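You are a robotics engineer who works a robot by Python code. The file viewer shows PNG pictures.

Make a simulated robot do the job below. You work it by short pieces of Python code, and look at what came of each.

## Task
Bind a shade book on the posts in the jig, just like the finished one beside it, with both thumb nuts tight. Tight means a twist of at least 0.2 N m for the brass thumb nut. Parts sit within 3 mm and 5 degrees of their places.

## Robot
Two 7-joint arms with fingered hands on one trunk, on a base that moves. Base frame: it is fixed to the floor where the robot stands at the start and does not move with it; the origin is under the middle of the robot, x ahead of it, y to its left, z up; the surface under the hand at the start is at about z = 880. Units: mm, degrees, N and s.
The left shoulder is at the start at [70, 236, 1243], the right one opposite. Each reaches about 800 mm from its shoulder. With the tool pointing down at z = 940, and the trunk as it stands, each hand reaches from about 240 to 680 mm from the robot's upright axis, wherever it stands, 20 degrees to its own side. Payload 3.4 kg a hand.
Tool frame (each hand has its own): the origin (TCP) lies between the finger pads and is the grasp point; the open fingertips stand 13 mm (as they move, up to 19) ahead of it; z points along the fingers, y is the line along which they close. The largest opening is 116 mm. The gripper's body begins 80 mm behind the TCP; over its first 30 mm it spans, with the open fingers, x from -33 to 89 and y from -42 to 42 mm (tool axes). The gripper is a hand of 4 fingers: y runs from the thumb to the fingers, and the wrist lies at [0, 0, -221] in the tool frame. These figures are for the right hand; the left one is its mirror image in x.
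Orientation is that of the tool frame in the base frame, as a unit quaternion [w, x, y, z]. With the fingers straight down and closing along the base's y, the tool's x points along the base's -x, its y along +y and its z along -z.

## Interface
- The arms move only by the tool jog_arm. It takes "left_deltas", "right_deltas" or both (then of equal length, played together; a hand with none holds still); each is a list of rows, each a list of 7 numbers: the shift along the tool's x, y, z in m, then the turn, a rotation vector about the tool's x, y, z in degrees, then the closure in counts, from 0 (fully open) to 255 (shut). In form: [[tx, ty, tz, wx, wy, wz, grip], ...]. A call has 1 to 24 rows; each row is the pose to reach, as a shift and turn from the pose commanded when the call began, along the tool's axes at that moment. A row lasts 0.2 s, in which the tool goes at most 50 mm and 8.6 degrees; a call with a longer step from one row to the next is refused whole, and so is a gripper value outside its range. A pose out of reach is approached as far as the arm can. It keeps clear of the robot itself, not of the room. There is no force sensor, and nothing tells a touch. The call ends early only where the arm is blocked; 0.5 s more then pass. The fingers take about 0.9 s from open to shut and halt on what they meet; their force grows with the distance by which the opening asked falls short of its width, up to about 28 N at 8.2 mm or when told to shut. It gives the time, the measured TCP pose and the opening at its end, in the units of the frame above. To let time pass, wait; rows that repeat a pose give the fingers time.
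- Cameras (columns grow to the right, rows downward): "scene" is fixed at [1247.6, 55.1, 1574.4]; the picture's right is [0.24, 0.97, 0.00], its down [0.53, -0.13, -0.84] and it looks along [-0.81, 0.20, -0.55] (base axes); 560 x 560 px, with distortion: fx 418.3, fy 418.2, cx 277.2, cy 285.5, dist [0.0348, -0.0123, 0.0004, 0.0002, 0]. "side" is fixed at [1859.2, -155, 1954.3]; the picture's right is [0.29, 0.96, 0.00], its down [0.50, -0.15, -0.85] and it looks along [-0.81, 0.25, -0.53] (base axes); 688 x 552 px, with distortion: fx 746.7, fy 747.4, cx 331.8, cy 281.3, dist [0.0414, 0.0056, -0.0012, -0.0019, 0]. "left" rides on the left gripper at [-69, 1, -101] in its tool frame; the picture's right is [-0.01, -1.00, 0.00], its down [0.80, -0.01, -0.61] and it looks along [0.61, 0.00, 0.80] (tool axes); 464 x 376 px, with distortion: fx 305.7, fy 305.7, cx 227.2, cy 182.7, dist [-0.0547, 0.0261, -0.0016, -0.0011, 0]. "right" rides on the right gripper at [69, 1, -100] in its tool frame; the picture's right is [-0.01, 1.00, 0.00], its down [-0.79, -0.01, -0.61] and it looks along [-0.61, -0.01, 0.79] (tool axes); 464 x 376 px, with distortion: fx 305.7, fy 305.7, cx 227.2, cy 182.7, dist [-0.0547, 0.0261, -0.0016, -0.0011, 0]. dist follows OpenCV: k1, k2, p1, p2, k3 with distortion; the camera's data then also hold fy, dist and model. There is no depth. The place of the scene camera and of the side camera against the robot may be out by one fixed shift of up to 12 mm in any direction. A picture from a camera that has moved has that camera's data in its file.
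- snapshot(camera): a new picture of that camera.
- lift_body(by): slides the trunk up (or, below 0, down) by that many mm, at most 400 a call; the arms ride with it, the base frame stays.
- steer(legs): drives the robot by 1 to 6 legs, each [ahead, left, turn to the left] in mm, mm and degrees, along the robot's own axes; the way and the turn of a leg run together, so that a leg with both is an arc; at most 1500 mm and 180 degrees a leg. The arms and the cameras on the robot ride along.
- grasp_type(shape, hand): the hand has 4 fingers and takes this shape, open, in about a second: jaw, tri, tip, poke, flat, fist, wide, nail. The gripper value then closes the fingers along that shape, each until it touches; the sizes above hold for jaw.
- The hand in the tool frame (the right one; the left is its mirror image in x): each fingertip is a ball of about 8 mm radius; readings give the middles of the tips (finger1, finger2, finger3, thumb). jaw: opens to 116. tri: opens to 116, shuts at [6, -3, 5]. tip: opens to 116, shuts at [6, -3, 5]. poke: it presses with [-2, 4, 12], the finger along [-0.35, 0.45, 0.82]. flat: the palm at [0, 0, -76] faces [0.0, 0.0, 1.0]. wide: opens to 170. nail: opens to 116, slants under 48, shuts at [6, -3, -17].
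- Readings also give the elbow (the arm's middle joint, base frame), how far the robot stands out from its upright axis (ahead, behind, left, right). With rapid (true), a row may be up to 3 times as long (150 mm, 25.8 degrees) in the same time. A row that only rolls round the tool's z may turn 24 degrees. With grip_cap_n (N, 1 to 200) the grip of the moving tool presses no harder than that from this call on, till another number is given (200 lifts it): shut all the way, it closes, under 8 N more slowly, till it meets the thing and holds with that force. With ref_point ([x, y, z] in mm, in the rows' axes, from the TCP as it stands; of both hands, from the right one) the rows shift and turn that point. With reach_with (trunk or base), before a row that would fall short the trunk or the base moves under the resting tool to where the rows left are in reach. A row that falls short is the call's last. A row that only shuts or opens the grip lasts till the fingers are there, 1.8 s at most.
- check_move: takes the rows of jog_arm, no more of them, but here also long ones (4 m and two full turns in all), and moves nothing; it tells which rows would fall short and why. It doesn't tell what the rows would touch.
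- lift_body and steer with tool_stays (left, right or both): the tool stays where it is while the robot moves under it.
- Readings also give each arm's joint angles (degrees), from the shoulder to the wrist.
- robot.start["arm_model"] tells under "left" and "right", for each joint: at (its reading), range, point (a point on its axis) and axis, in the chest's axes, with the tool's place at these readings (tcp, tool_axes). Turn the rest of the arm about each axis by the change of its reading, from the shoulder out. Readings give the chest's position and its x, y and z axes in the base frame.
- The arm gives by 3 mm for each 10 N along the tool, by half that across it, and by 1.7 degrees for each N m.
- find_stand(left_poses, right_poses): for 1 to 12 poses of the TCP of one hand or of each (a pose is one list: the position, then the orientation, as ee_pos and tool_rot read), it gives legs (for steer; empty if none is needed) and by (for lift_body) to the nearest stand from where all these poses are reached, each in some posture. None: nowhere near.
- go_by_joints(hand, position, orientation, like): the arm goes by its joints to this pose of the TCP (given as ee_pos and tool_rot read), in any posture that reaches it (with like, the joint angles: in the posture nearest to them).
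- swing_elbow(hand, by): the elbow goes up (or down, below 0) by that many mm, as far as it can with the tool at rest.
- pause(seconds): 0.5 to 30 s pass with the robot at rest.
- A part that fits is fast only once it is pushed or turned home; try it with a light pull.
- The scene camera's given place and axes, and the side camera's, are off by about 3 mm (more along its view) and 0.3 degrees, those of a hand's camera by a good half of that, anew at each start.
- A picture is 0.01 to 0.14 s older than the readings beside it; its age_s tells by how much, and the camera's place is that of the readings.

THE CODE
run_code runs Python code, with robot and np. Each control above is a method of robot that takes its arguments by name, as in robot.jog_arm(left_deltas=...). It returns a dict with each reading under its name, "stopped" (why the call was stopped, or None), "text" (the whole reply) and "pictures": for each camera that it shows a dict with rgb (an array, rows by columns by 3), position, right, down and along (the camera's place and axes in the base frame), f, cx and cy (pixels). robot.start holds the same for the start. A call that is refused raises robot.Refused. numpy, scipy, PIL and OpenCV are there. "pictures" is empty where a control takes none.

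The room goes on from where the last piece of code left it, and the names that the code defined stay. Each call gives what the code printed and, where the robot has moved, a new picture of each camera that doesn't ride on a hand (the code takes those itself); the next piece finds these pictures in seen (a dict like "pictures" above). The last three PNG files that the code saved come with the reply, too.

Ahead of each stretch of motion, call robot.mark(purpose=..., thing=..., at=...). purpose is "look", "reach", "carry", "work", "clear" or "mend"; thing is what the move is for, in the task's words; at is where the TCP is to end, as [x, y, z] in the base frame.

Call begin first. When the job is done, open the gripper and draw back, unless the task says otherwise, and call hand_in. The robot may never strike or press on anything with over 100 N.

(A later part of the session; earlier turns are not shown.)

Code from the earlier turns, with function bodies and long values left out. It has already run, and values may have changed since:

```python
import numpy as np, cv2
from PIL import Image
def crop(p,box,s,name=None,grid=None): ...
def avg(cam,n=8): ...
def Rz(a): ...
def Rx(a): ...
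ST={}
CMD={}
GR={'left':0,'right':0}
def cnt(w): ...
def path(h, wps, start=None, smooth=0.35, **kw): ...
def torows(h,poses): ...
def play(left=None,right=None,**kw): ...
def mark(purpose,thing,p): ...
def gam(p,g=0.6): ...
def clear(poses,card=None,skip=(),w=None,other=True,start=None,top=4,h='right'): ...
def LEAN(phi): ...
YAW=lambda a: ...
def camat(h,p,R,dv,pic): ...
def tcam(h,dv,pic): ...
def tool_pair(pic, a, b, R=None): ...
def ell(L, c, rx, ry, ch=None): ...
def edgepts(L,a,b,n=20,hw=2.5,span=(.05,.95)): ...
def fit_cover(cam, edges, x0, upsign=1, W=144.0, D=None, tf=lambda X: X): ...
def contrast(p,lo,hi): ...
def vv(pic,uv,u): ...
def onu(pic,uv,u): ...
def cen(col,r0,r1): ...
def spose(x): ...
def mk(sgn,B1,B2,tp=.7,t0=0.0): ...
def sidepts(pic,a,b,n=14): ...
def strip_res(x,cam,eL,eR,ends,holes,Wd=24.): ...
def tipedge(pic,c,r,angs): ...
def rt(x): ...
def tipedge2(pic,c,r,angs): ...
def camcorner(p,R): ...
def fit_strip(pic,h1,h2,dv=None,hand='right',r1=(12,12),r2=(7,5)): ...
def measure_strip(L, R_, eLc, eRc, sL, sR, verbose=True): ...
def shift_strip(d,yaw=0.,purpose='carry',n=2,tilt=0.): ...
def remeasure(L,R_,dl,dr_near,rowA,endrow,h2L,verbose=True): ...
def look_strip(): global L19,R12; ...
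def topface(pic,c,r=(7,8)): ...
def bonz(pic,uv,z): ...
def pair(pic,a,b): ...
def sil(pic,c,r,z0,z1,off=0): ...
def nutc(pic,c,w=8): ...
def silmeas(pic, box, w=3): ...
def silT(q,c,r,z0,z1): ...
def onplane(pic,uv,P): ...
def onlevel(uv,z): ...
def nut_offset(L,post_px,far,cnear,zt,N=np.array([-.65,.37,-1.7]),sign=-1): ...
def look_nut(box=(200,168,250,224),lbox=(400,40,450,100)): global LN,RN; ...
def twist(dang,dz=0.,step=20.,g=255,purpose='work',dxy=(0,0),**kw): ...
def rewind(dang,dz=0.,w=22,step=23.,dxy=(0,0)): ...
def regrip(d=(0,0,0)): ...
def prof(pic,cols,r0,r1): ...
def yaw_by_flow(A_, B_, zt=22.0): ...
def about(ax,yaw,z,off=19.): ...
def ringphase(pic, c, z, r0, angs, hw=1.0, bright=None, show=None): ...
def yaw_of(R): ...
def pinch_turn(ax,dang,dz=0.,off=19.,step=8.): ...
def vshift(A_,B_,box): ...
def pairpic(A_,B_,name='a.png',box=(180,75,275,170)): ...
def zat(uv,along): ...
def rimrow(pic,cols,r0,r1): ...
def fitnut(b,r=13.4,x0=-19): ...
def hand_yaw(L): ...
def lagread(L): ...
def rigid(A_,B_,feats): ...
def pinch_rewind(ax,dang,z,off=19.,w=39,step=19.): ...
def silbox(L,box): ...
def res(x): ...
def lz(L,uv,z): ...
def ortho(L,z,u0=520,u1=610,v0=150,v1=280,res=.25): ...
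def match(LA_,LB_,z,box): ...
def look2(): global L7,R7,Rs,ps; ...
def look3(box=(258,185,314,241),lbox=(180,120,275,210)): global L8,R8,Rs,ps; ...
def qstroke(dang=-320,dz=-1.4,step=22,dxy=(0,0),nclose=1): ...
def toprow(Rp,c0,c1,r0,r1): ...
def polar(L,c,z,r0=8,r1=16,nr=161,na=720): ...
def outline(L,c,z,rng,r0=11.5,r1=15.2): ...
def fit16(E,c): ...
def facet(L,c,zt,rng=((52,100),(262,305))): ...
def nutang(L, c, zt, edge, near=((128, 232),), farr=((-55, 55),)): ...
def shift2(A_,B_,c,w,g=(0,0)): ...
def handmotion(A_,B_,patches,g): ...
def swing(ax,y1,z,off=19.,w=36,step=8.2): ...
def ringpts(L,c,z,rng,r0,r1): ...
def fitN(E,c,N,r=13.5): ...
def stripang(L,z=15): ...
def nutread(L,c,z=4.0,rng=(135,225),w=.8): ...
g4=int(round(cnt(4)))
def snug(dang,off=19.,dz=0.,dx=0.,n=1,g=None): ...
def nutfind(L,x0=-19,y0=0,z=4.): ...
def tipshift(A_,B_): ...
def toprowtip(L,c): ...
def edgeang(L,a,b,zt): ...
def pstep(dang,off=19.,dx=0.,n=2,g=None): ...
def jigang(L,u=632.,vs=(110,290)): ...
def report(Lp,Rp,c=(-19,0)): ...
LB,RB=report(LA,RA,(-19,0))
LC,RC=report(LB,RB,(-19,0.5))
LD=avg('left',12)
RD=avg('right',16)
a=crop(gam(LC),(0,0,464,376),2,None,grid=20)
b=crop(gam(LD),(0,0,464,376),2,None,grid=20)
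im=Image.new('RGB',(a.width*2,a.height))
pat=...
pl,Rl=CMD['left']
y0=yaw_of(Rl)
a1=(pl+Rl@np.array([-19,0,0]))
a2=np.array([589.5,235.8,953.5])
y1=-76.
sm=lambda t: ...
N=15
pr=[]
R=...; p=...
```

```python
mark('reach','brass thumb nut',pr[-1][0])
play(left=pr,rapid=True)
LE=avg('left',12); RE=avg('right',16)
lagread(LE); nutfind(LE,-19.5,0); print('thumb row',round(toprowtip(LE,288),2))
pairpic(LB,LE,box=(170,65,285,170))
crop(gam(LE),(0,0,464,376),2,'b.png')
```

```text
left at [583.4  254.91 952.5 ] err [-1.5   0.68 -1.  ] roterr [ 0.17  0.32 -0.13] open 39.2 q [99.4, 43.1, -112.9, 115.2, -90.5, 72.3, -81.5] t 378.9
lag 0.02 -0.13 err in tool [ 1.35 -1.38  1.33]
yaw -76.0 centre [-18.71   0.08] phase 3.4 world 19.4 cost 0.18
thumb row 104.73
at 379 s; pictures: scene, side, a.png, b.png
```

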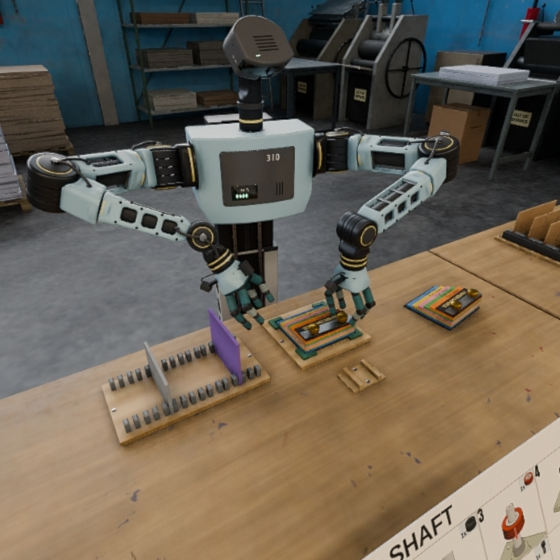

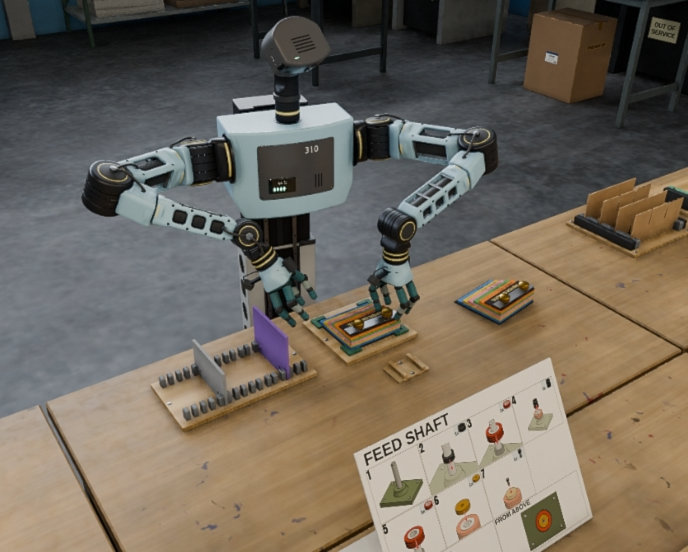

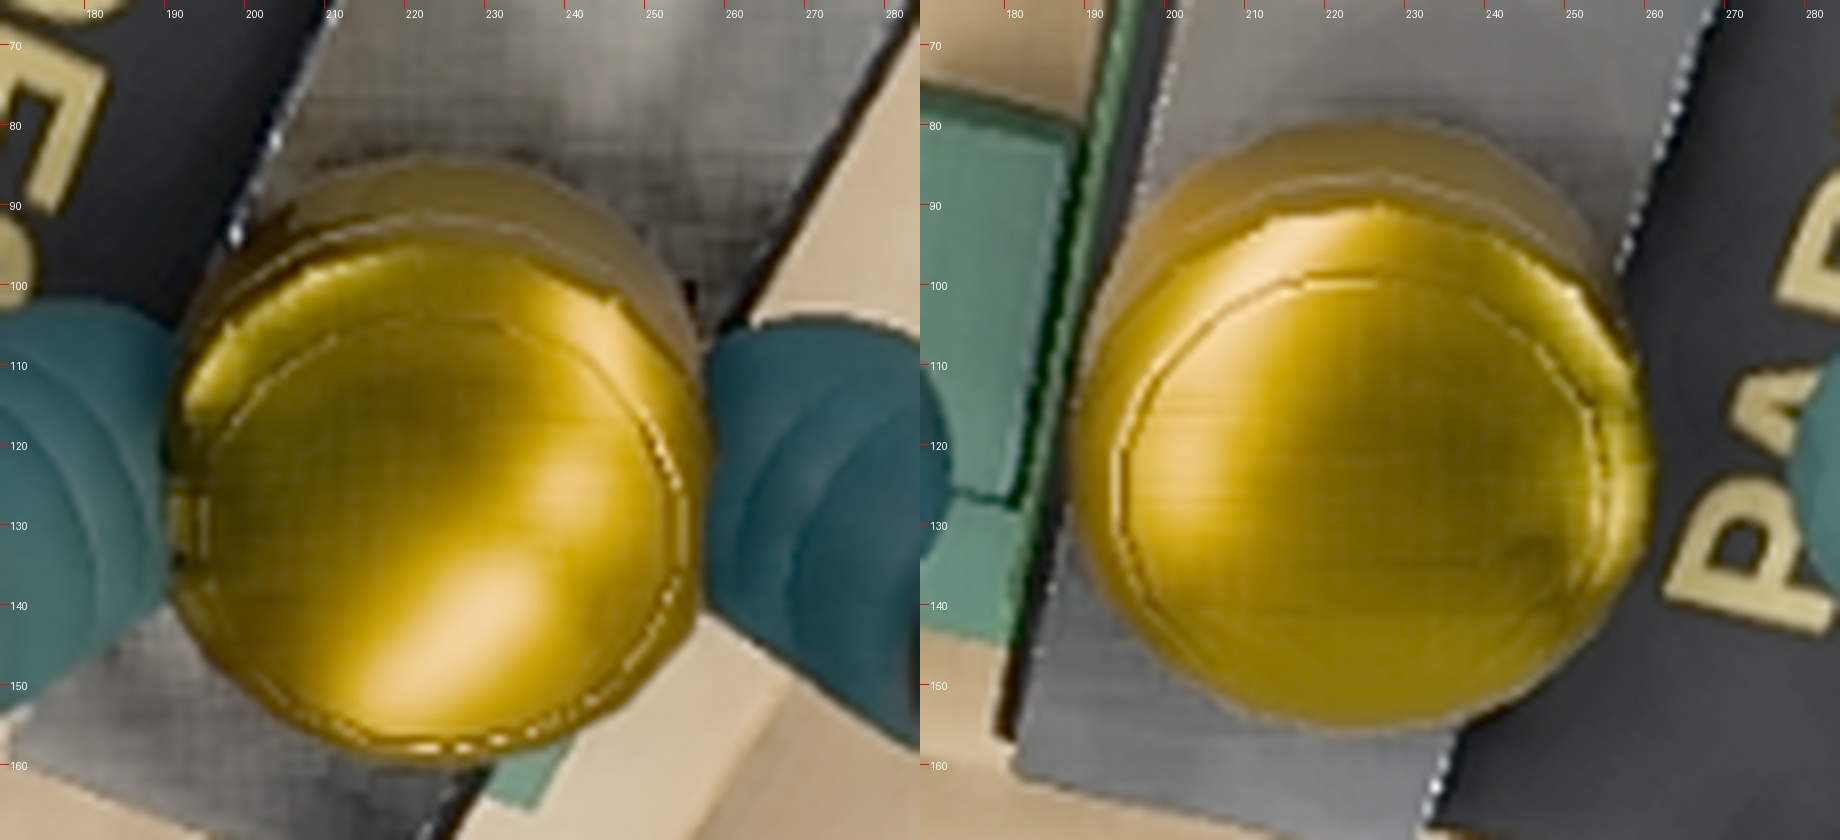

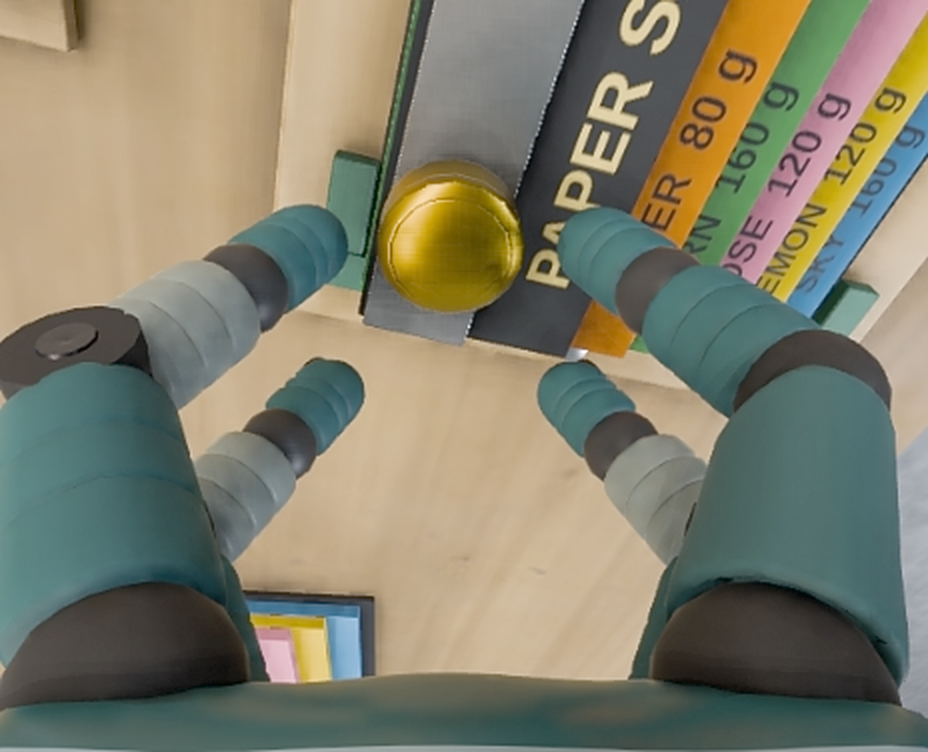

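```python
pl,Rl=CMD['left']
p=pl+Rl@np.array([-0.7,0,0])
mark('reach','brass thumb nut',p)
play(left=[(p,Rl,cnt(33)),(p,Rl,g4)])
LF,RF=report(LE,RE,(-19,0))
```

```text
left at [584.41 254.81 952.3 ] err [-0.66  1.26 -1.2 ] roterr [0.17 0.48 0.02] open 20.6 q [99.2, 42.9, -112.8, 114.8, -90.5, 72.4, -81.6] t 380.1
[[-18.6, 17.3, 3.7], [19.6, 5.4, -1.0], [19.3, -4.8, 0.0], [-18.6, -17.3, 4.3]]
book [0.54 0.28]
lag 0.03 0.02 err in tool [ 1.72 -0.48  1.51]
yaw -76.0 centre [-19.47  -0.32] phase 2.9 world 18.8 cost 0.18
thumb row 103.54 finger row 103.51
at 380 s; pictures: scene, side, a.png
```

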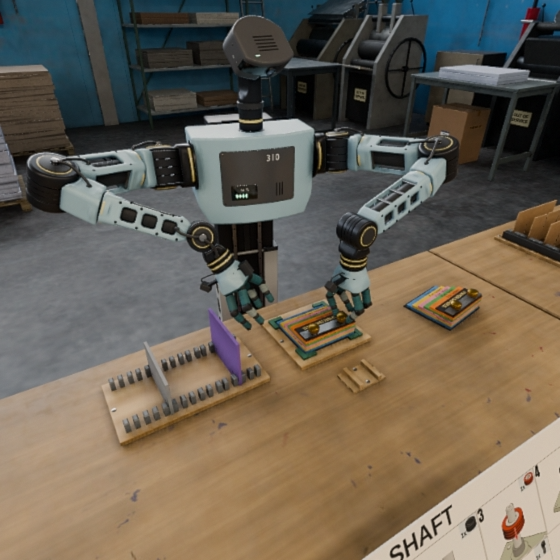

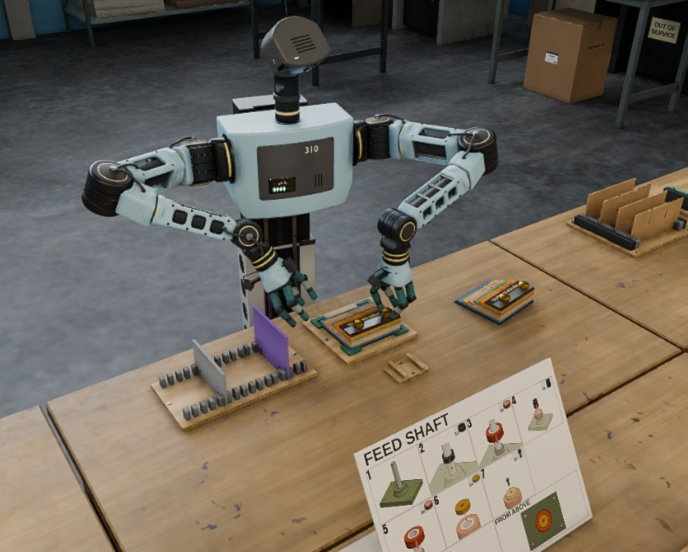

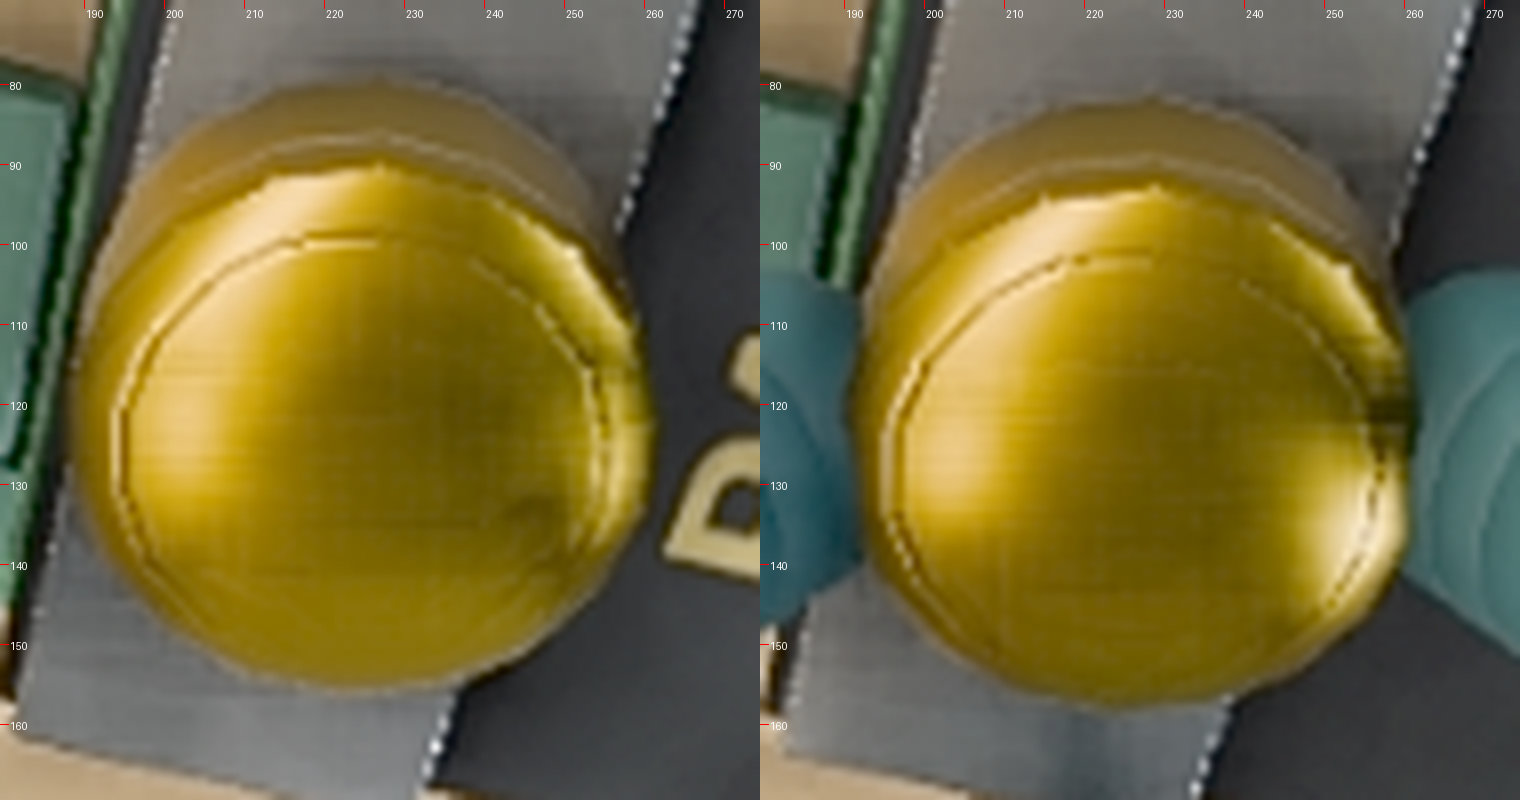

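```python
snug(-13)
LG,RG=report(LF,RF,(-19,0))
```

```text
left at [588.69 258.22 953.3 ] err [-0.65  4.1  -0.2 ] roterr [0.27 0.21 0.33] open 19.6 q [99.1, 43.0, -112.5, 114.3, -90.6, 72.8, -94.8] t 380.9
[[-18.6, 17.3, 3.7], [19.4, 4.0, 0.1], [19.3, -4.8, 0.0], [-19.0, -16.9, 3.7]]
book [-1.38 -1.89]
lag 0.38 0.33 err in tool [ 3.99 -1.44  0.92]
yaw -88.6 centre [-20.77  -0.11] phase 10.1 world 18.7 cost 0.23
thumb row 103.44 finger row 102.83
at 381 s; pictures: scene, side, a.png
```

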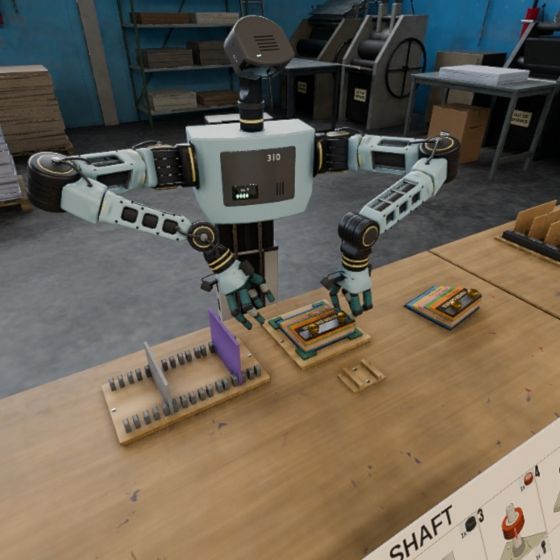

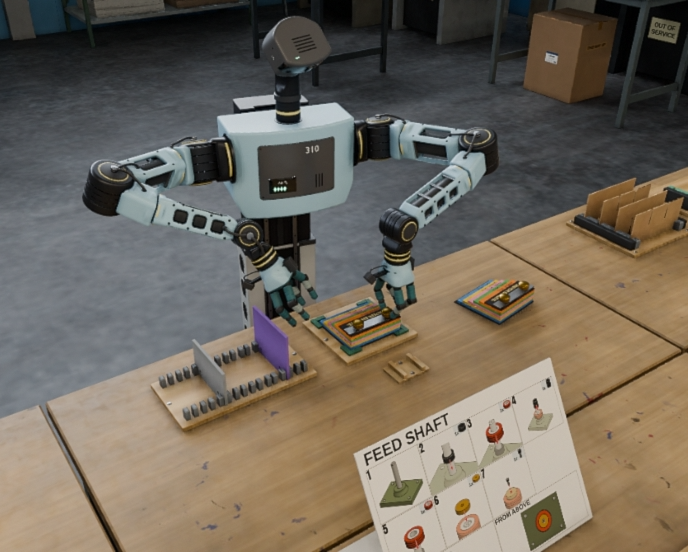

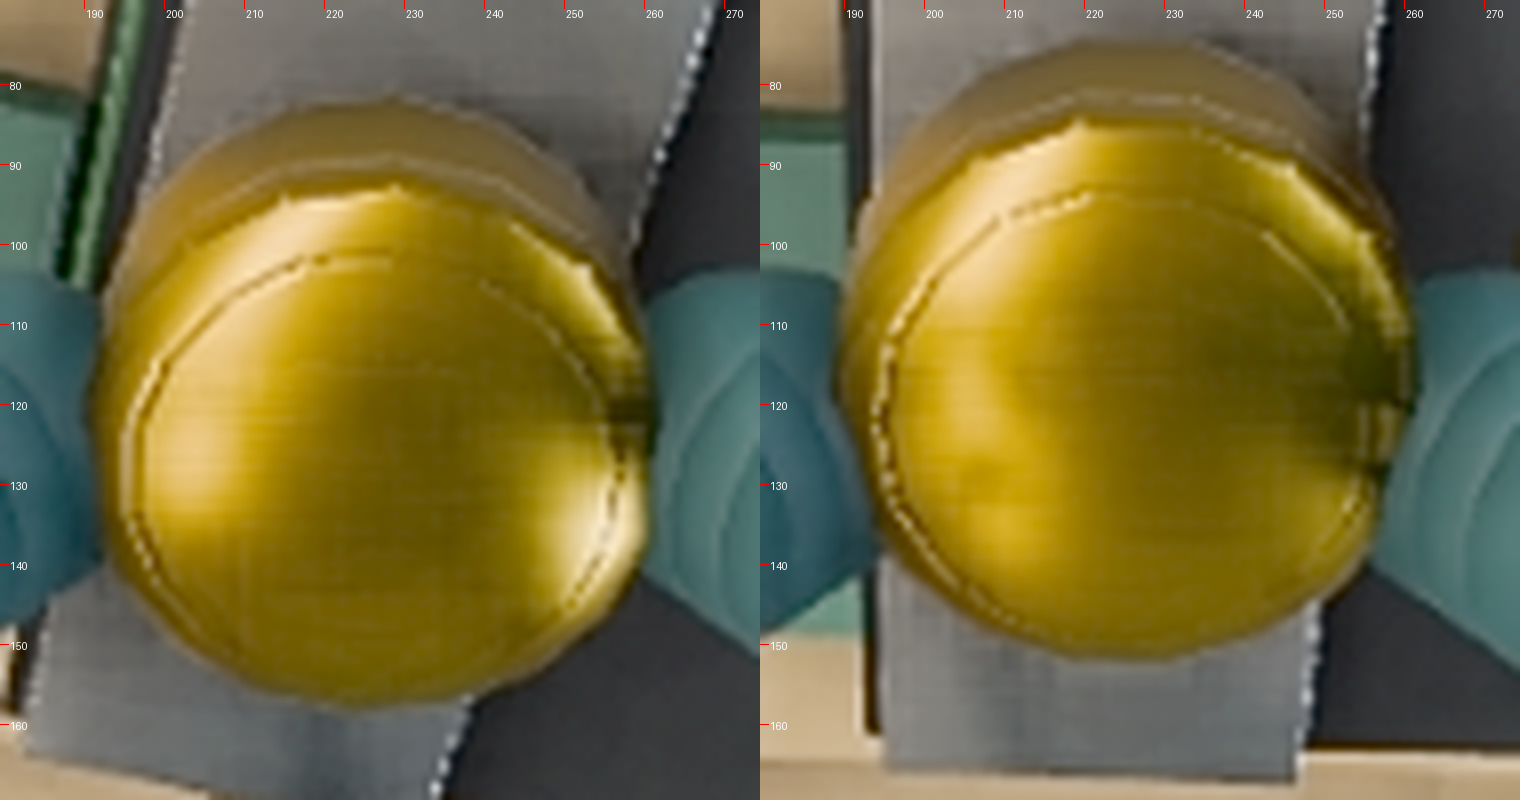

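```python
p,R=CMD['left']
mark('clear','brass thumb nut',p)
play(left=[(p,R,cnt(44))])
LH=avg('left',12); RH=avg('right',16)
print('book',vshift(RF,RH,(320,45,350,75)))
a=crop(gam(LG),(0,0,464,376),2,None,grid=20); b=crop(gam(LH),(0,0,464,376),2,None,grid=20)
im=Image.new('RGB',(a.width*2,a.height)); im.paste(a,(0,0)); im.paste(b,(a.width,0)); im.save('b.png')
lagread(LH); nutfind(LH,-19.5,0)
```

```text
left at [587.59 254.27 954.1 ] err [-1.75  0.15  0.6 ] roterr [0.18 0.14 0.08] open 44.5 q [99.1, 42.9, -112.4, 114.3, -90.6, 72.7, -94.9] t 382.0
book [-0.64 -0.12]
lag 0.2 0.08 err in tool [ 0.39 -2.14  0.33]
Traceback (most recent call last):
  File "code278", line 8, in <module>
    lagread(LH); nutfind(LH,-19.5,0)
                 ~~~~~~~^^^^^^^^^^^^
  File "code232", line 11, in nutfind
    E=ringpts(L,(x0+dx,y0),z,(135,225),12.7,14.1)
  File "code223", line 9, in ringpts
    o=np.array(out); return np.c_[c[0]+o[:,1]*np.cos(o[:,0]),c[1]+o[:,1]*np.sin(o[:,0])]
                                       ~^^^^^
IndexError: too many indices for array: array is 1-dimensional, but 2 were indexed
at 382 s; pictures: scene, side, b.png
```

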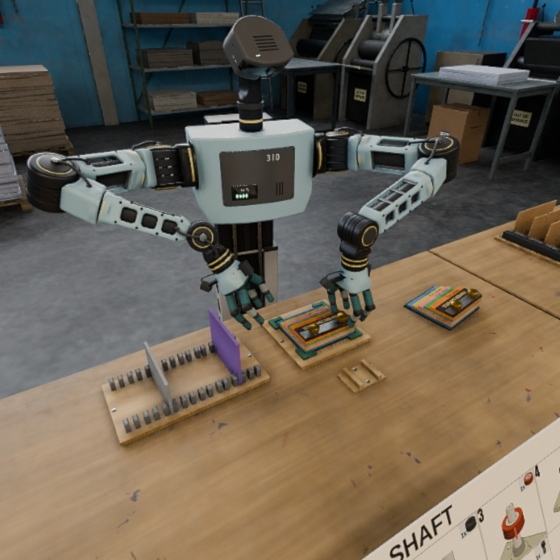

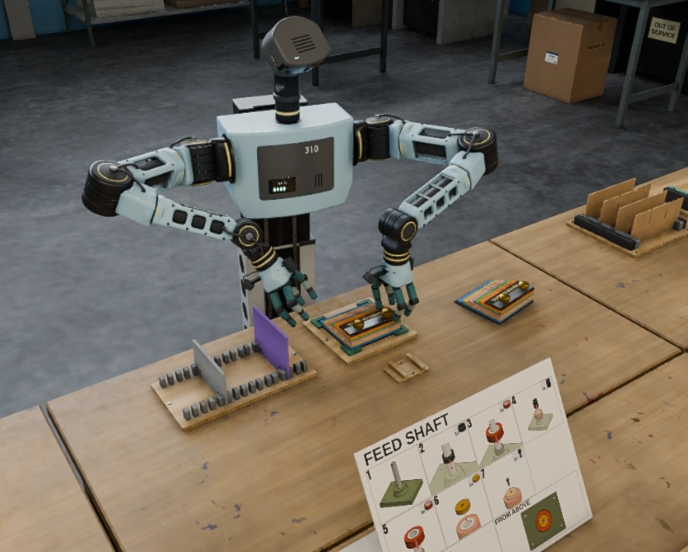

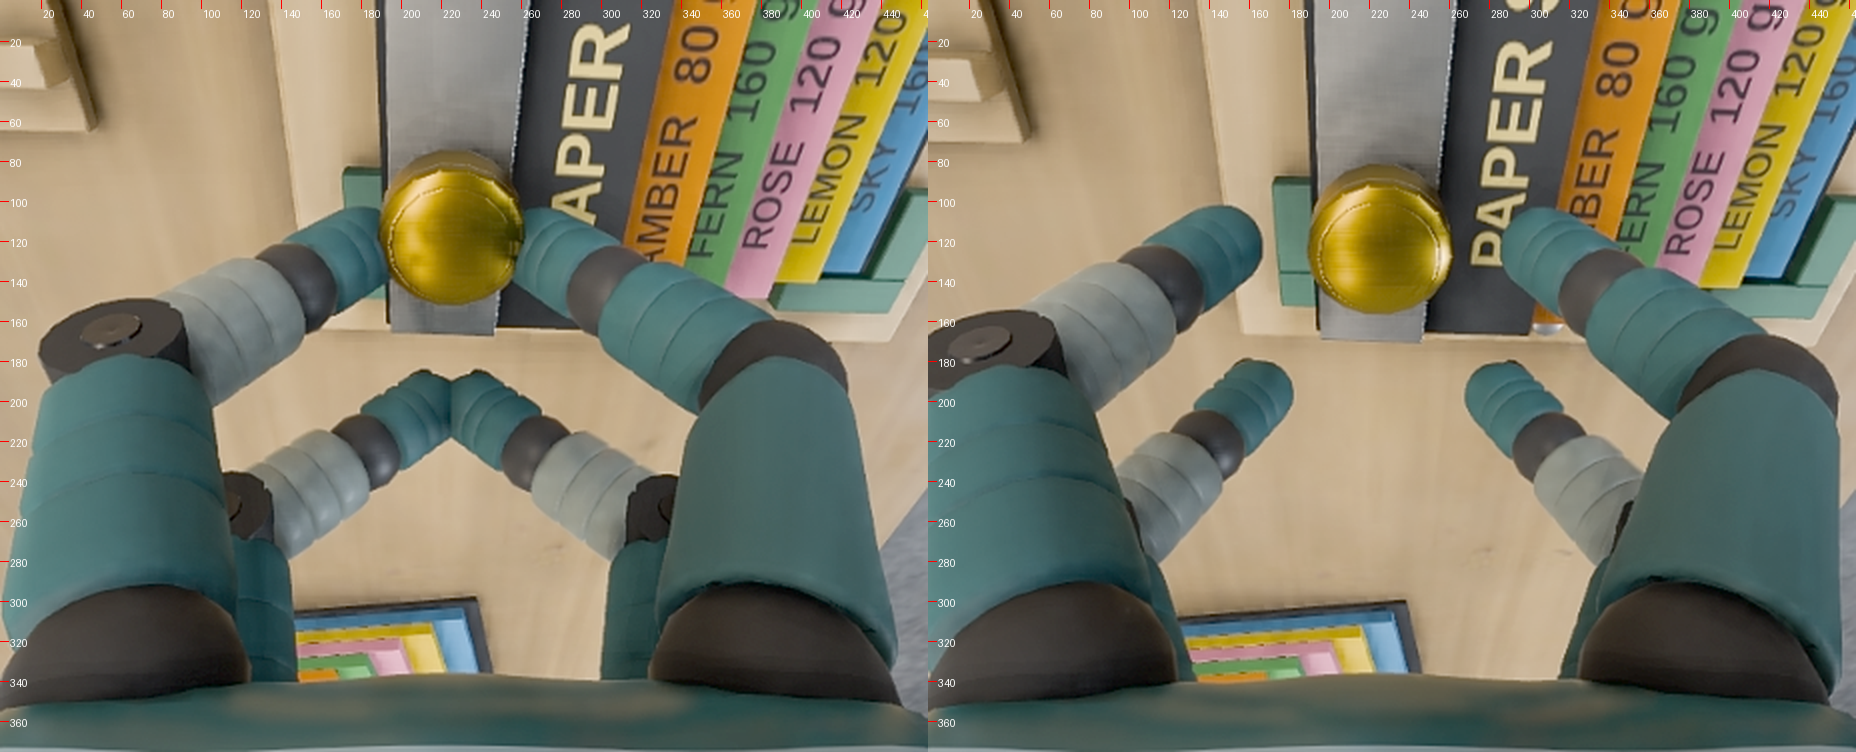

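```python
pat=[(42,62,8,886),(28,38,8,895),(174,86,5,898),(237,302,6,884),(215,316,7,903),(441,150,8,898),(440,168,6,888),(272,272,7,878)]
x=handmotion(LG,LH,pat,(1,4))
for h in ('left','right'):
    print(h, robot.start.get(h+'_ee_pos'), robot.start.get(h+'_tool_rot'))
print([k for k in robot.start.keys()])
print(ST['left_joint angles'],ST['right_joint angles'])
```

```text
(42, 62) [3.08 5.69]; (28, 38) [3.31 6.27]; (174, 86) [0.94 4.69]; (237, 302) [0.74 1.58]; (215, 316) [1.01 1.46]; (441, 150) [-1.63  2.72]; (440, 168) [-0.74  2.01]; (272, 272) [0.44 1.49]; 
shift [-2.51  0.11 -0.66] turn about tool x,y,z [-0.06 -0.19  0.24] rms 0.16936544737530587
left [298.7, 391.2, 1218.6] [-0.001, -0.001, 1.0, -0.001]
right [410.3, 30.0, 1178.4] [-0.001, 0.001, 1.0, 0.0]
['stopped', 'text', 't', 'left_ee_pos', 'left_tool_rot', 'left_opening', 'left_shape', 'left_fingertips', 'left_joint angles', 'left_elbow', 'right_ee_pos', 'right_tool_rot', 'right_opening', 'right_shape', 'right_fingertips', 'right_joint angles', 'right_elbow', 'trunk travel left (down, up)', 'robot x, y, heading', 'stands out', 'chest position', 'chest axes', 'pictures', 'arm_model']
[99.1, 42.9, -112.4, 114.3, -90.6, 72.7, -94.9] [109.1, 57.0, -129.1, 139.6, 57.4, -36.5, -53.8]
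at 382 s; pictures: none, as the robot has not moved
```

```python
pl,Rl=CMD['left']; pq,Rq=CMD['right']
PL=path('left',[(pl+[0,0,60],Rl,cnt(60)),(np.array([500,275,1090.]),Rl,0)],vmax=30)
PR=path('right',[(pq+[-20,0,60],Rq,GR['right']),(np.array([440,30,1100.]),Rq,0)],vmax=30)
for p,R,g in PL: print(np.round(p,1),round(g))
for p,R,g in PR: print(np.round(p,1),round(g))
clear(PL,h='left',start=(pl,Rl,GR['left'])); clear(PR,h='right',start=(pq,Rq,GR['right']))
n=max(len(PL),len(PR)); PL2=PL+[PL[-1]]*(n-len(PL)); PR2=PR+[PR[-1]]*(n-len(PR))
print(robot.check_move(left_deltas=torows('left',PL2),right_deltas=torows('right',PR2))['text'])
```

```text
[589.3 254.1 970.9] 148
[588.3 254.3 999.9] 130
[ 574.   257.7 1024.7] 103
[ 553.3  262.5 1044.4] 73
[ 531.5  267.6 1063. ] 43
[ 509.8  272.7 1081.6] 13
[ 500.  275. 1090.] 0
[487.8  57.  993.5] 97
[ 479.2   56.9 1019.4] 97
[ 469.1   53.  1044.4] 83
[ 457.4   44.2 1067.4] 51
[ 445.4   34.4 1089.9] 16
[ 440.   30. 1100.] 0
7 rows; clearances [(('hand', 'st_black'), (5.5, 0.0)), (('hand', 'st_orange'), (9.5, 0.0)), (('hand', 'st_green'), (16.5, 0.0)), (('hand', 'post234.5'), (16.8, 0.0))]
6 rows; clearances [(('hand', 'purple'), (29.8, 0.0)), (('hand', 'clipNgreen'), (52.6, 0.0)), (('hand', 'blk461118'), (60.5, 0.0)), (('hand', 'rack'), (63.3, 0.0))]
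right hand would fall short: row 2, 3, 4, 5, 6, 7 (row 2: joint 4 at its end (1 is at the shoulder); short by 4.0 mm and 0.0 degrees; the last pose is in reach with the trunk moved by -100.0 mm; with reach_with the robot looks for a place from which the rows are in reach)
left fingertips at the last pose, as now bent (base frame): [[432.0, 398.0, 1086.0], [418.0, 434.0, 1086.0], [364.0, 417.0, 1086.0], [373.0, 379.0, 1086.0]]
right fingertips at the last pose, as now bent (base frame): [[371.0, 165.0, 1085.0], [385.0, 193.0, 1107.0], [462.0, 152.0, 1107.0], [449.0, 125.0, 1086.0]]
at 382 s; pictures: scene, side
```

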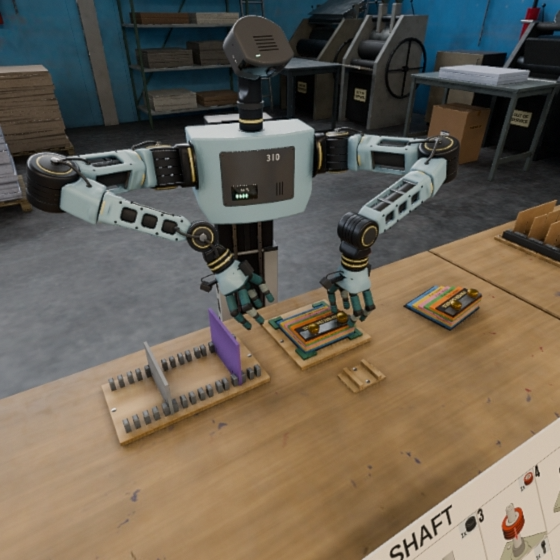

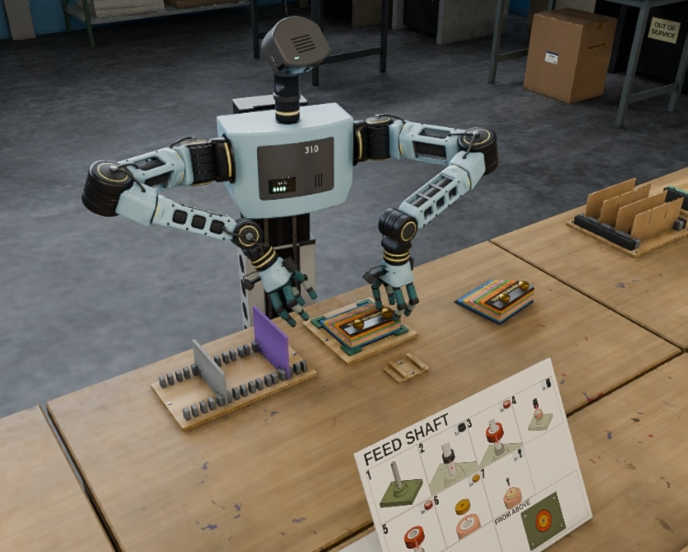

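```python
Ru=Rz(-45)@YAW(90)
for tgt in ([480,45,1090.],[490,45,1090.],[500,50,1090.]):
    PR=path('right',[(pq+[0,2,45],Rz(-45)@Rx(20)@YAW(90),GR['right']),(np.array(tgt),Ru,0)],vmax=30)
    clear(PR,h='right',start=(pq,Rq,GR['right']))
    n=max(len(PL),len(PR)); PL2=PL+[PL[-1]]*(n-len(PL)); PR2=PR+[PR[-1]]*(n-len(PR))
    txt=robot.check_move(left_deltas=torows('left',PL2),right_deltas=torows('right',PR2))['text']; print(tgt,txt[:260])
    if txt.startswith('every row'): break
for p,R,g in PR: print(np.round(p,1),round(g))
```

```text
6 rows; clearances [(('hand', 'purple'), (29.8, 0.0)), (('hand', 'clipNgreen'), (52.6, 0.0)), (('hand', 'blk461118'), (60.5, 0.0)), (('hand', 'rack'), (63.3, 0.0))]
[480, 45, 1090.0] every row is in reach
left fingertips at the last pose, as now bent (base frame): [[432.0, 398.0, 1086.0], [418.0, 434.0, 1086.0], [364.0, 417.0, 1086.0], [373.0, 379.0, 1086.0]]
right fingertips at the last pose, as now bent (base frame): [[402.0, 186.0, 1085
[493.   57.6 990.5] 97
[ 492.9   58.4 1011.3] 96
[ 490.7   56.5 1033.3] 80
[ 486.5   52.  1056.3] 49
[ 482.    47.2 1079.6] 15
[ 480.   45. 1090.] 0
at 382 s; pictures: scene, side
```

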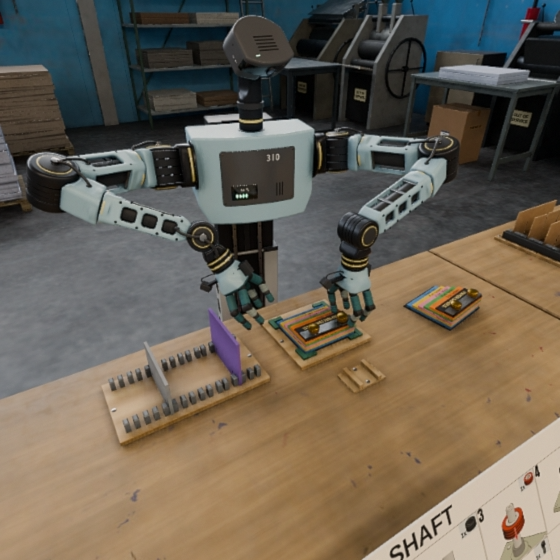

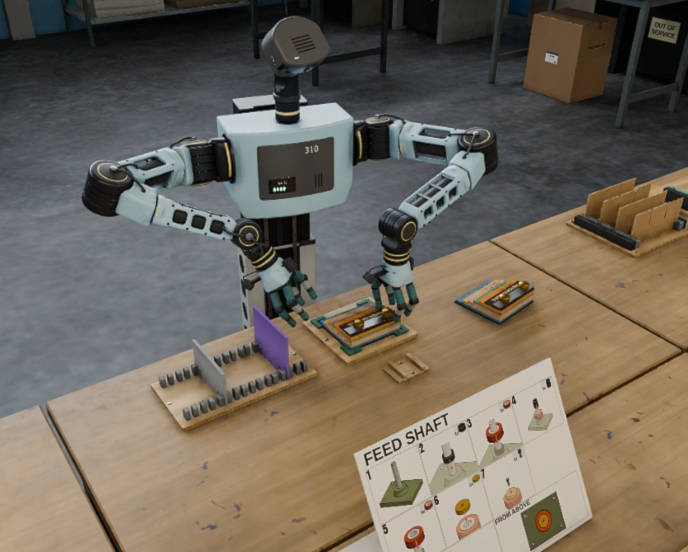

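```python
crop(gam(RH),(130,10,464,240),4,'c.png')
mark('clear','shade book',PL[-1][0])
play(left=PL,right=PR)
S1=avg('scene',12); S2=avg('side',12); RI=avg('right',12); LI=avg('left',12)
a=crop(S1,(250,270,500,400),6,None); b=crop(S2,(290,265,550,395),6,None)
im=Image.new('RGB',(max(a.width,b.width),a.height+b.height)); im.paste(a,(0,0)); im.paste(b,(0,a.height)); im.save('a.png')
a=crop(gam(RI),(0,0,464,376),2,None); b=crop(gam(LI),(0,0,464,376),2,None)
im=Image.new('RGB',(a.width*2,a.height)); im.paste(a,(0,0)); im.paste(b,(a.width,0)); im.save('b.png')
```

```text
left at [ 498.4   274.78 1089.3 ] err [-1.6  -0.22 -0.7 ] roterr [0.18 0.14 0.08] open 115.6 q [115.5, 51.7, -99.7, 134.6, -71.6, 86.8, -84.1] t 384.7
right at [ 482.97   44.42 1088.8 ] err [ 2.97 -0.58 -1.2 ] roterr [-0.    0.    0.26] open 115.9 q [124.6, 35.8, -110.8, 121.5, 114.2, -76.9, -71.3] t 384.7
at 385 s; pictures: scene, side, c.png, a.png, b.png
```

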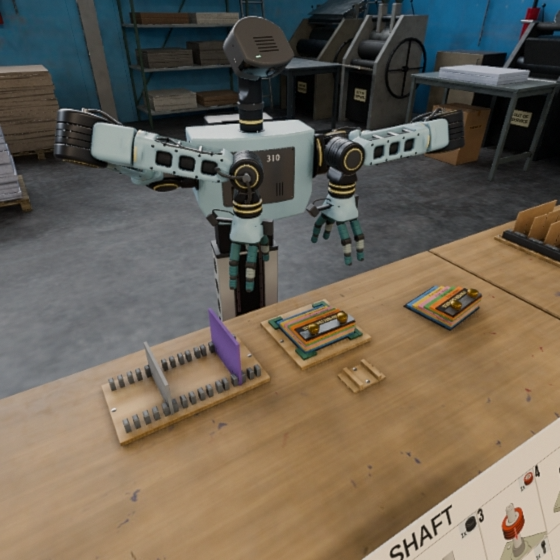

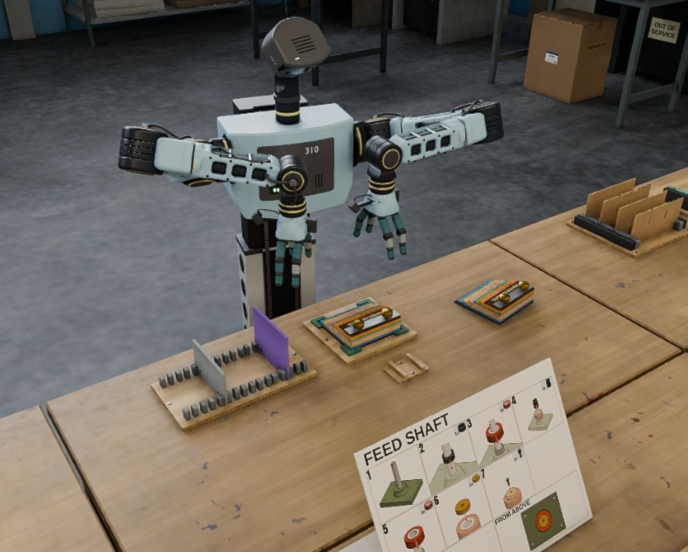

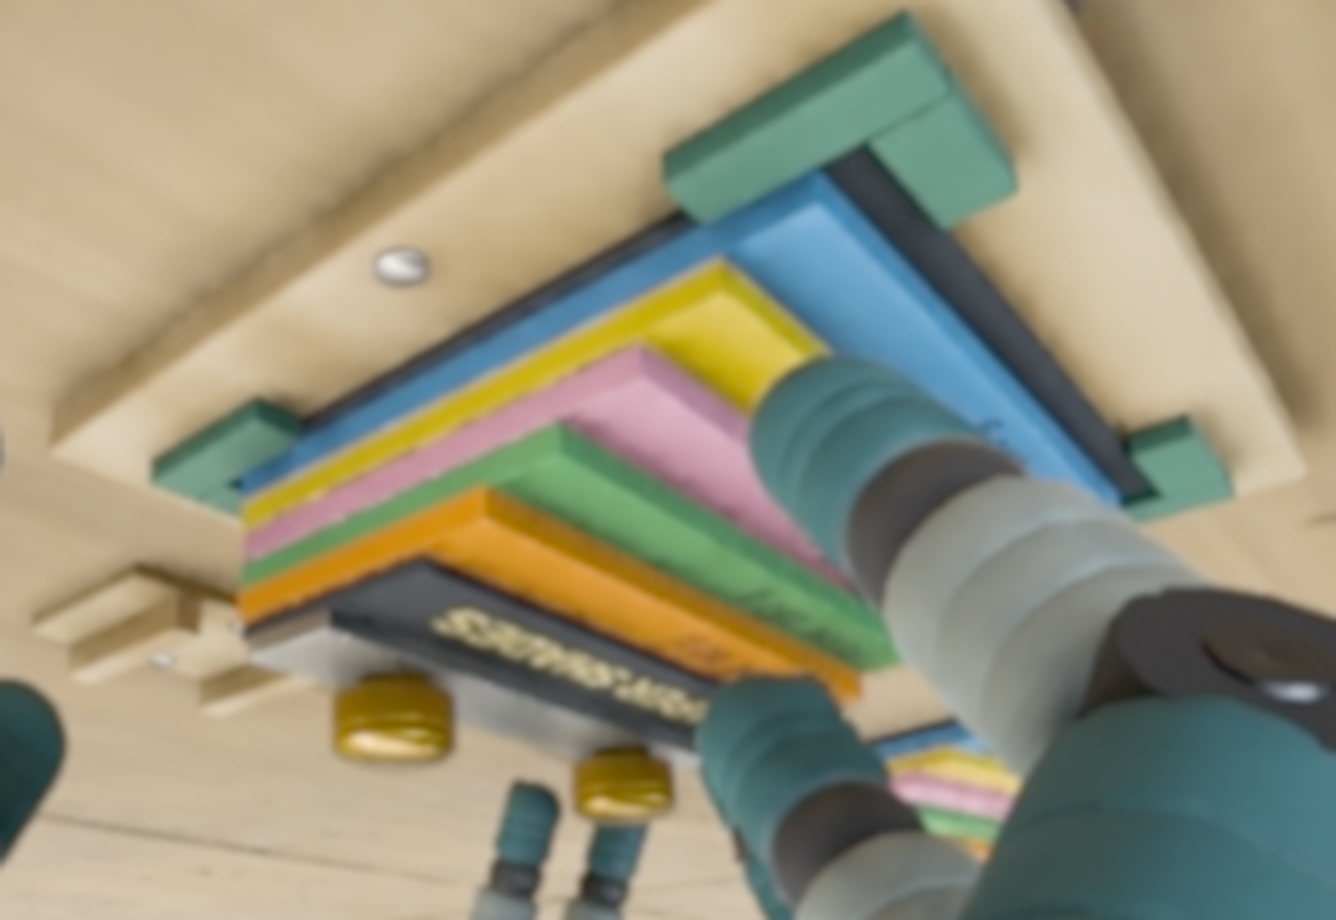

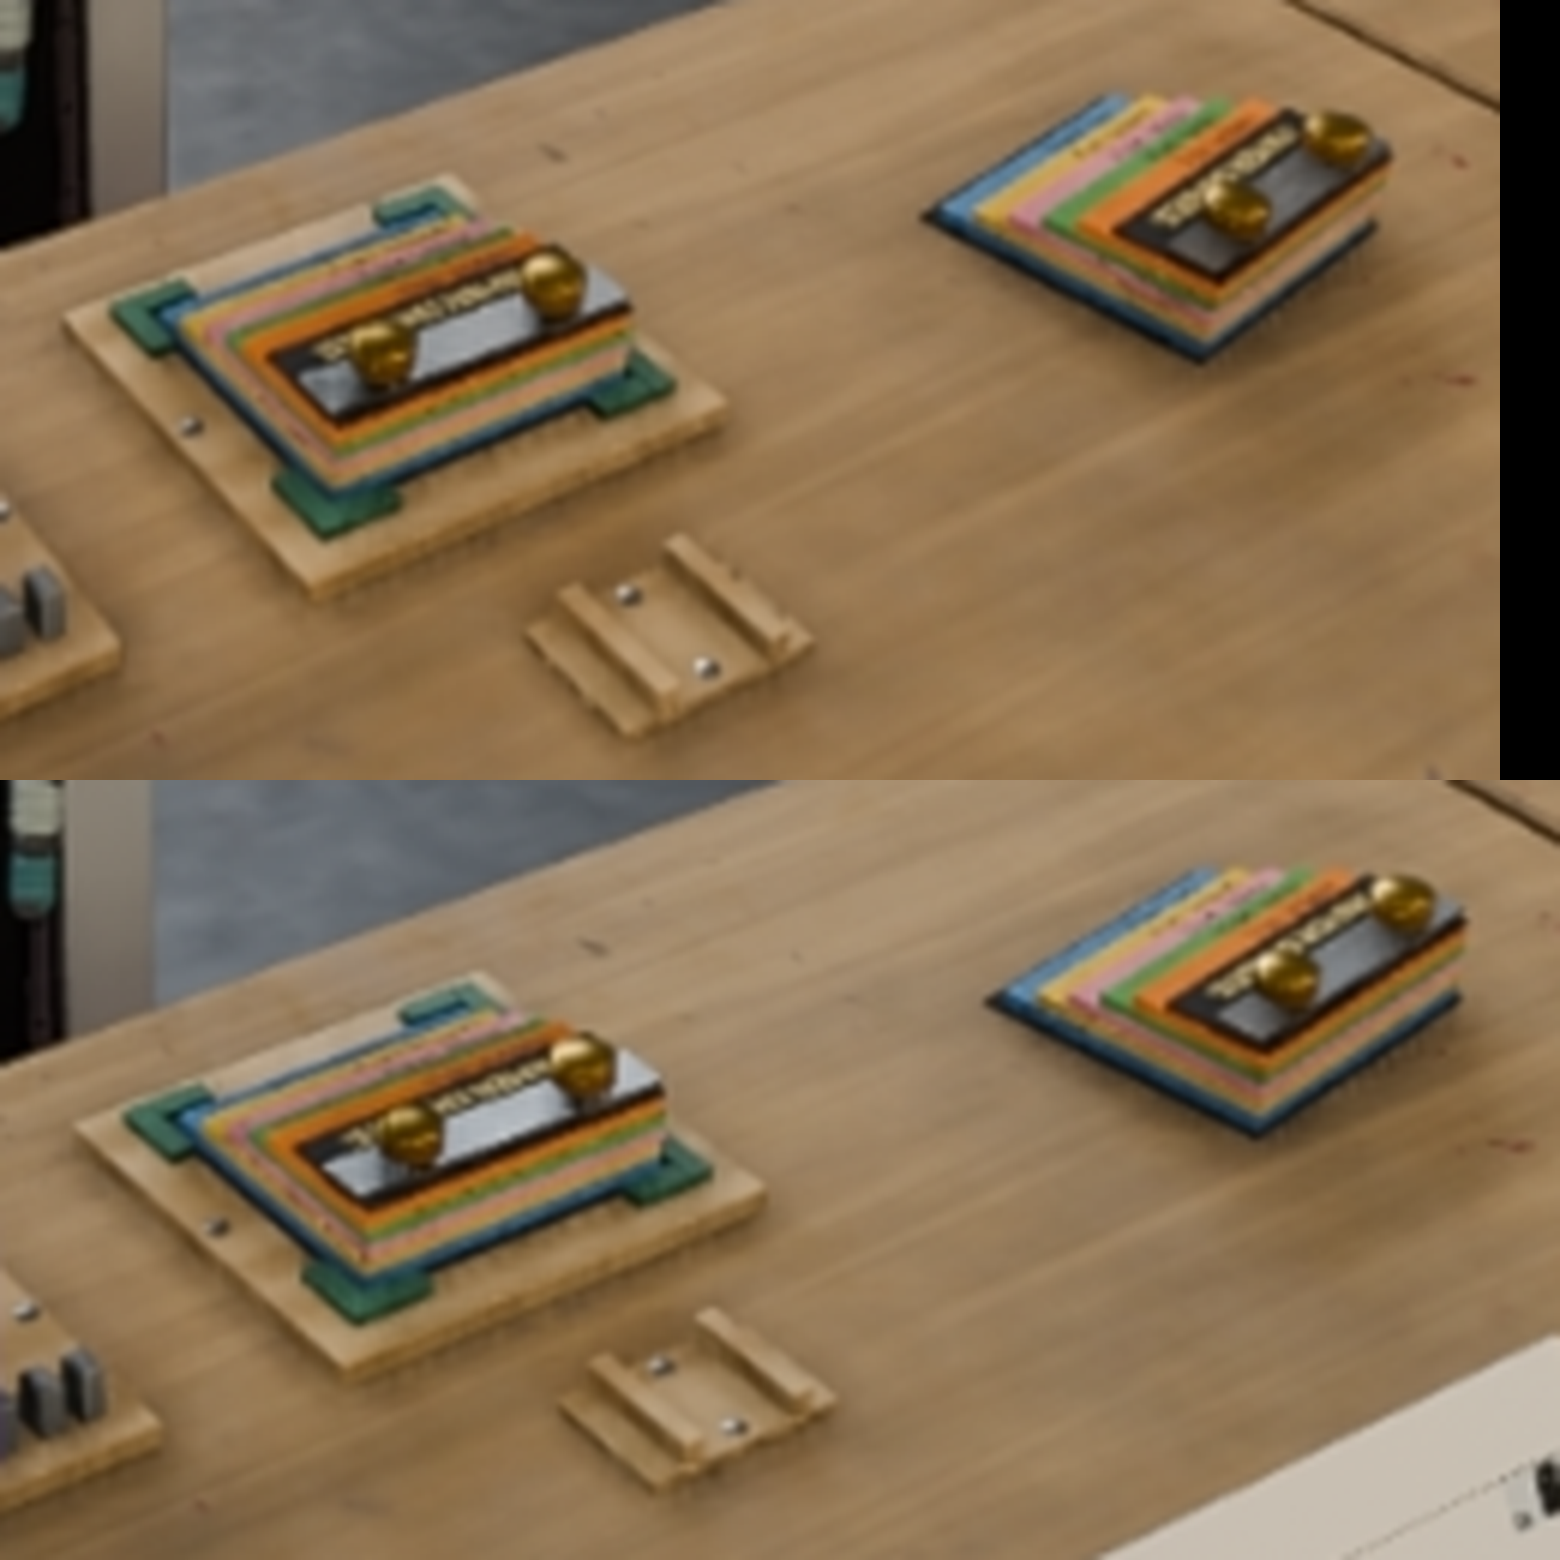

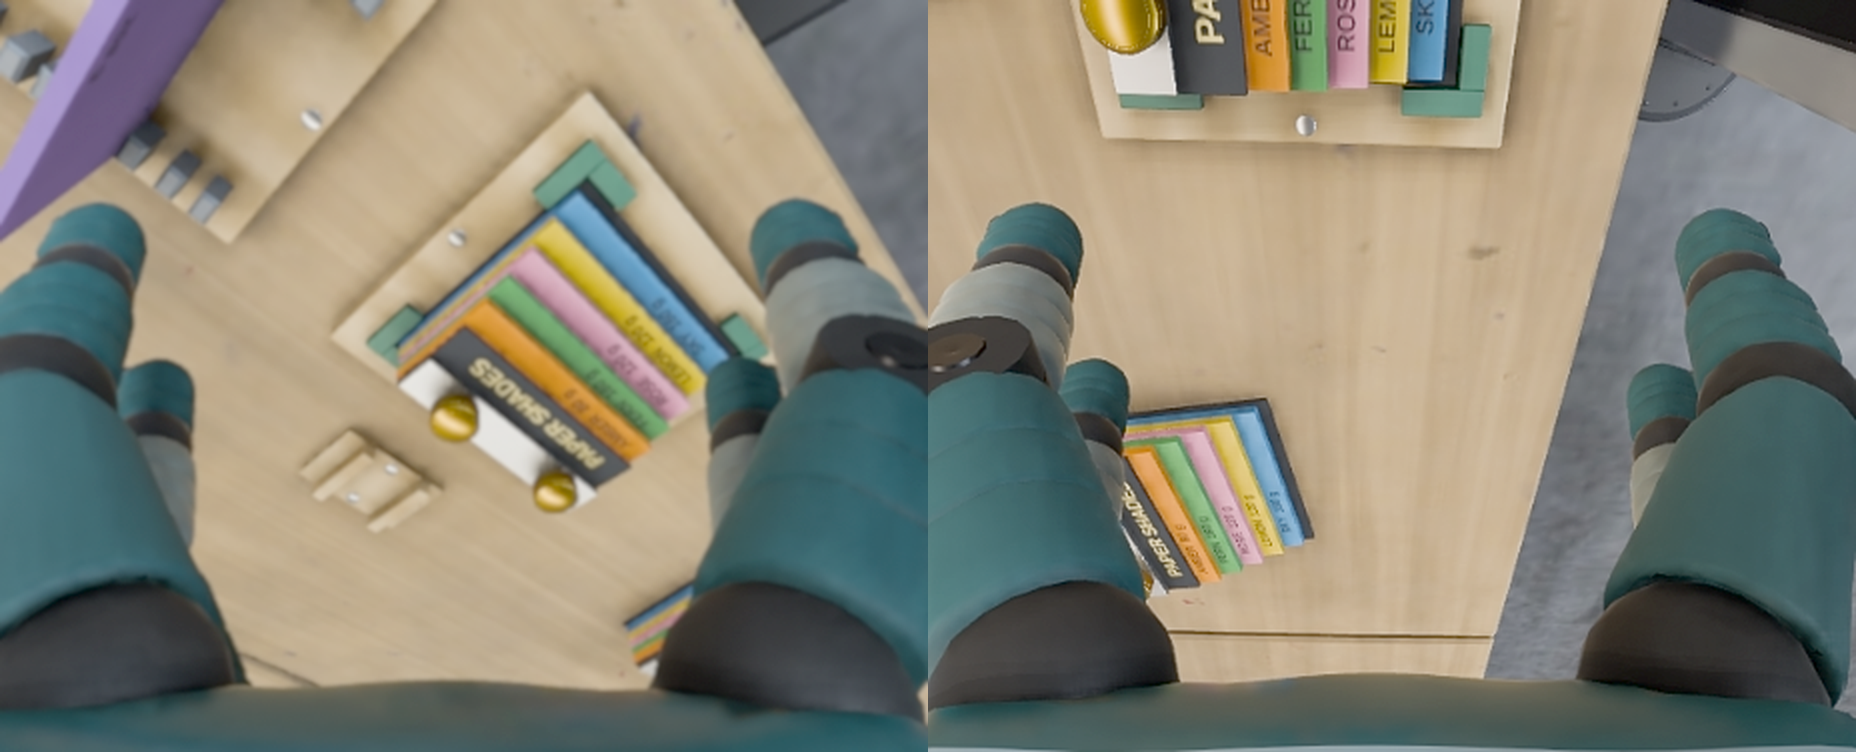

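Request:
hand_in()

```text
Handed in.
```

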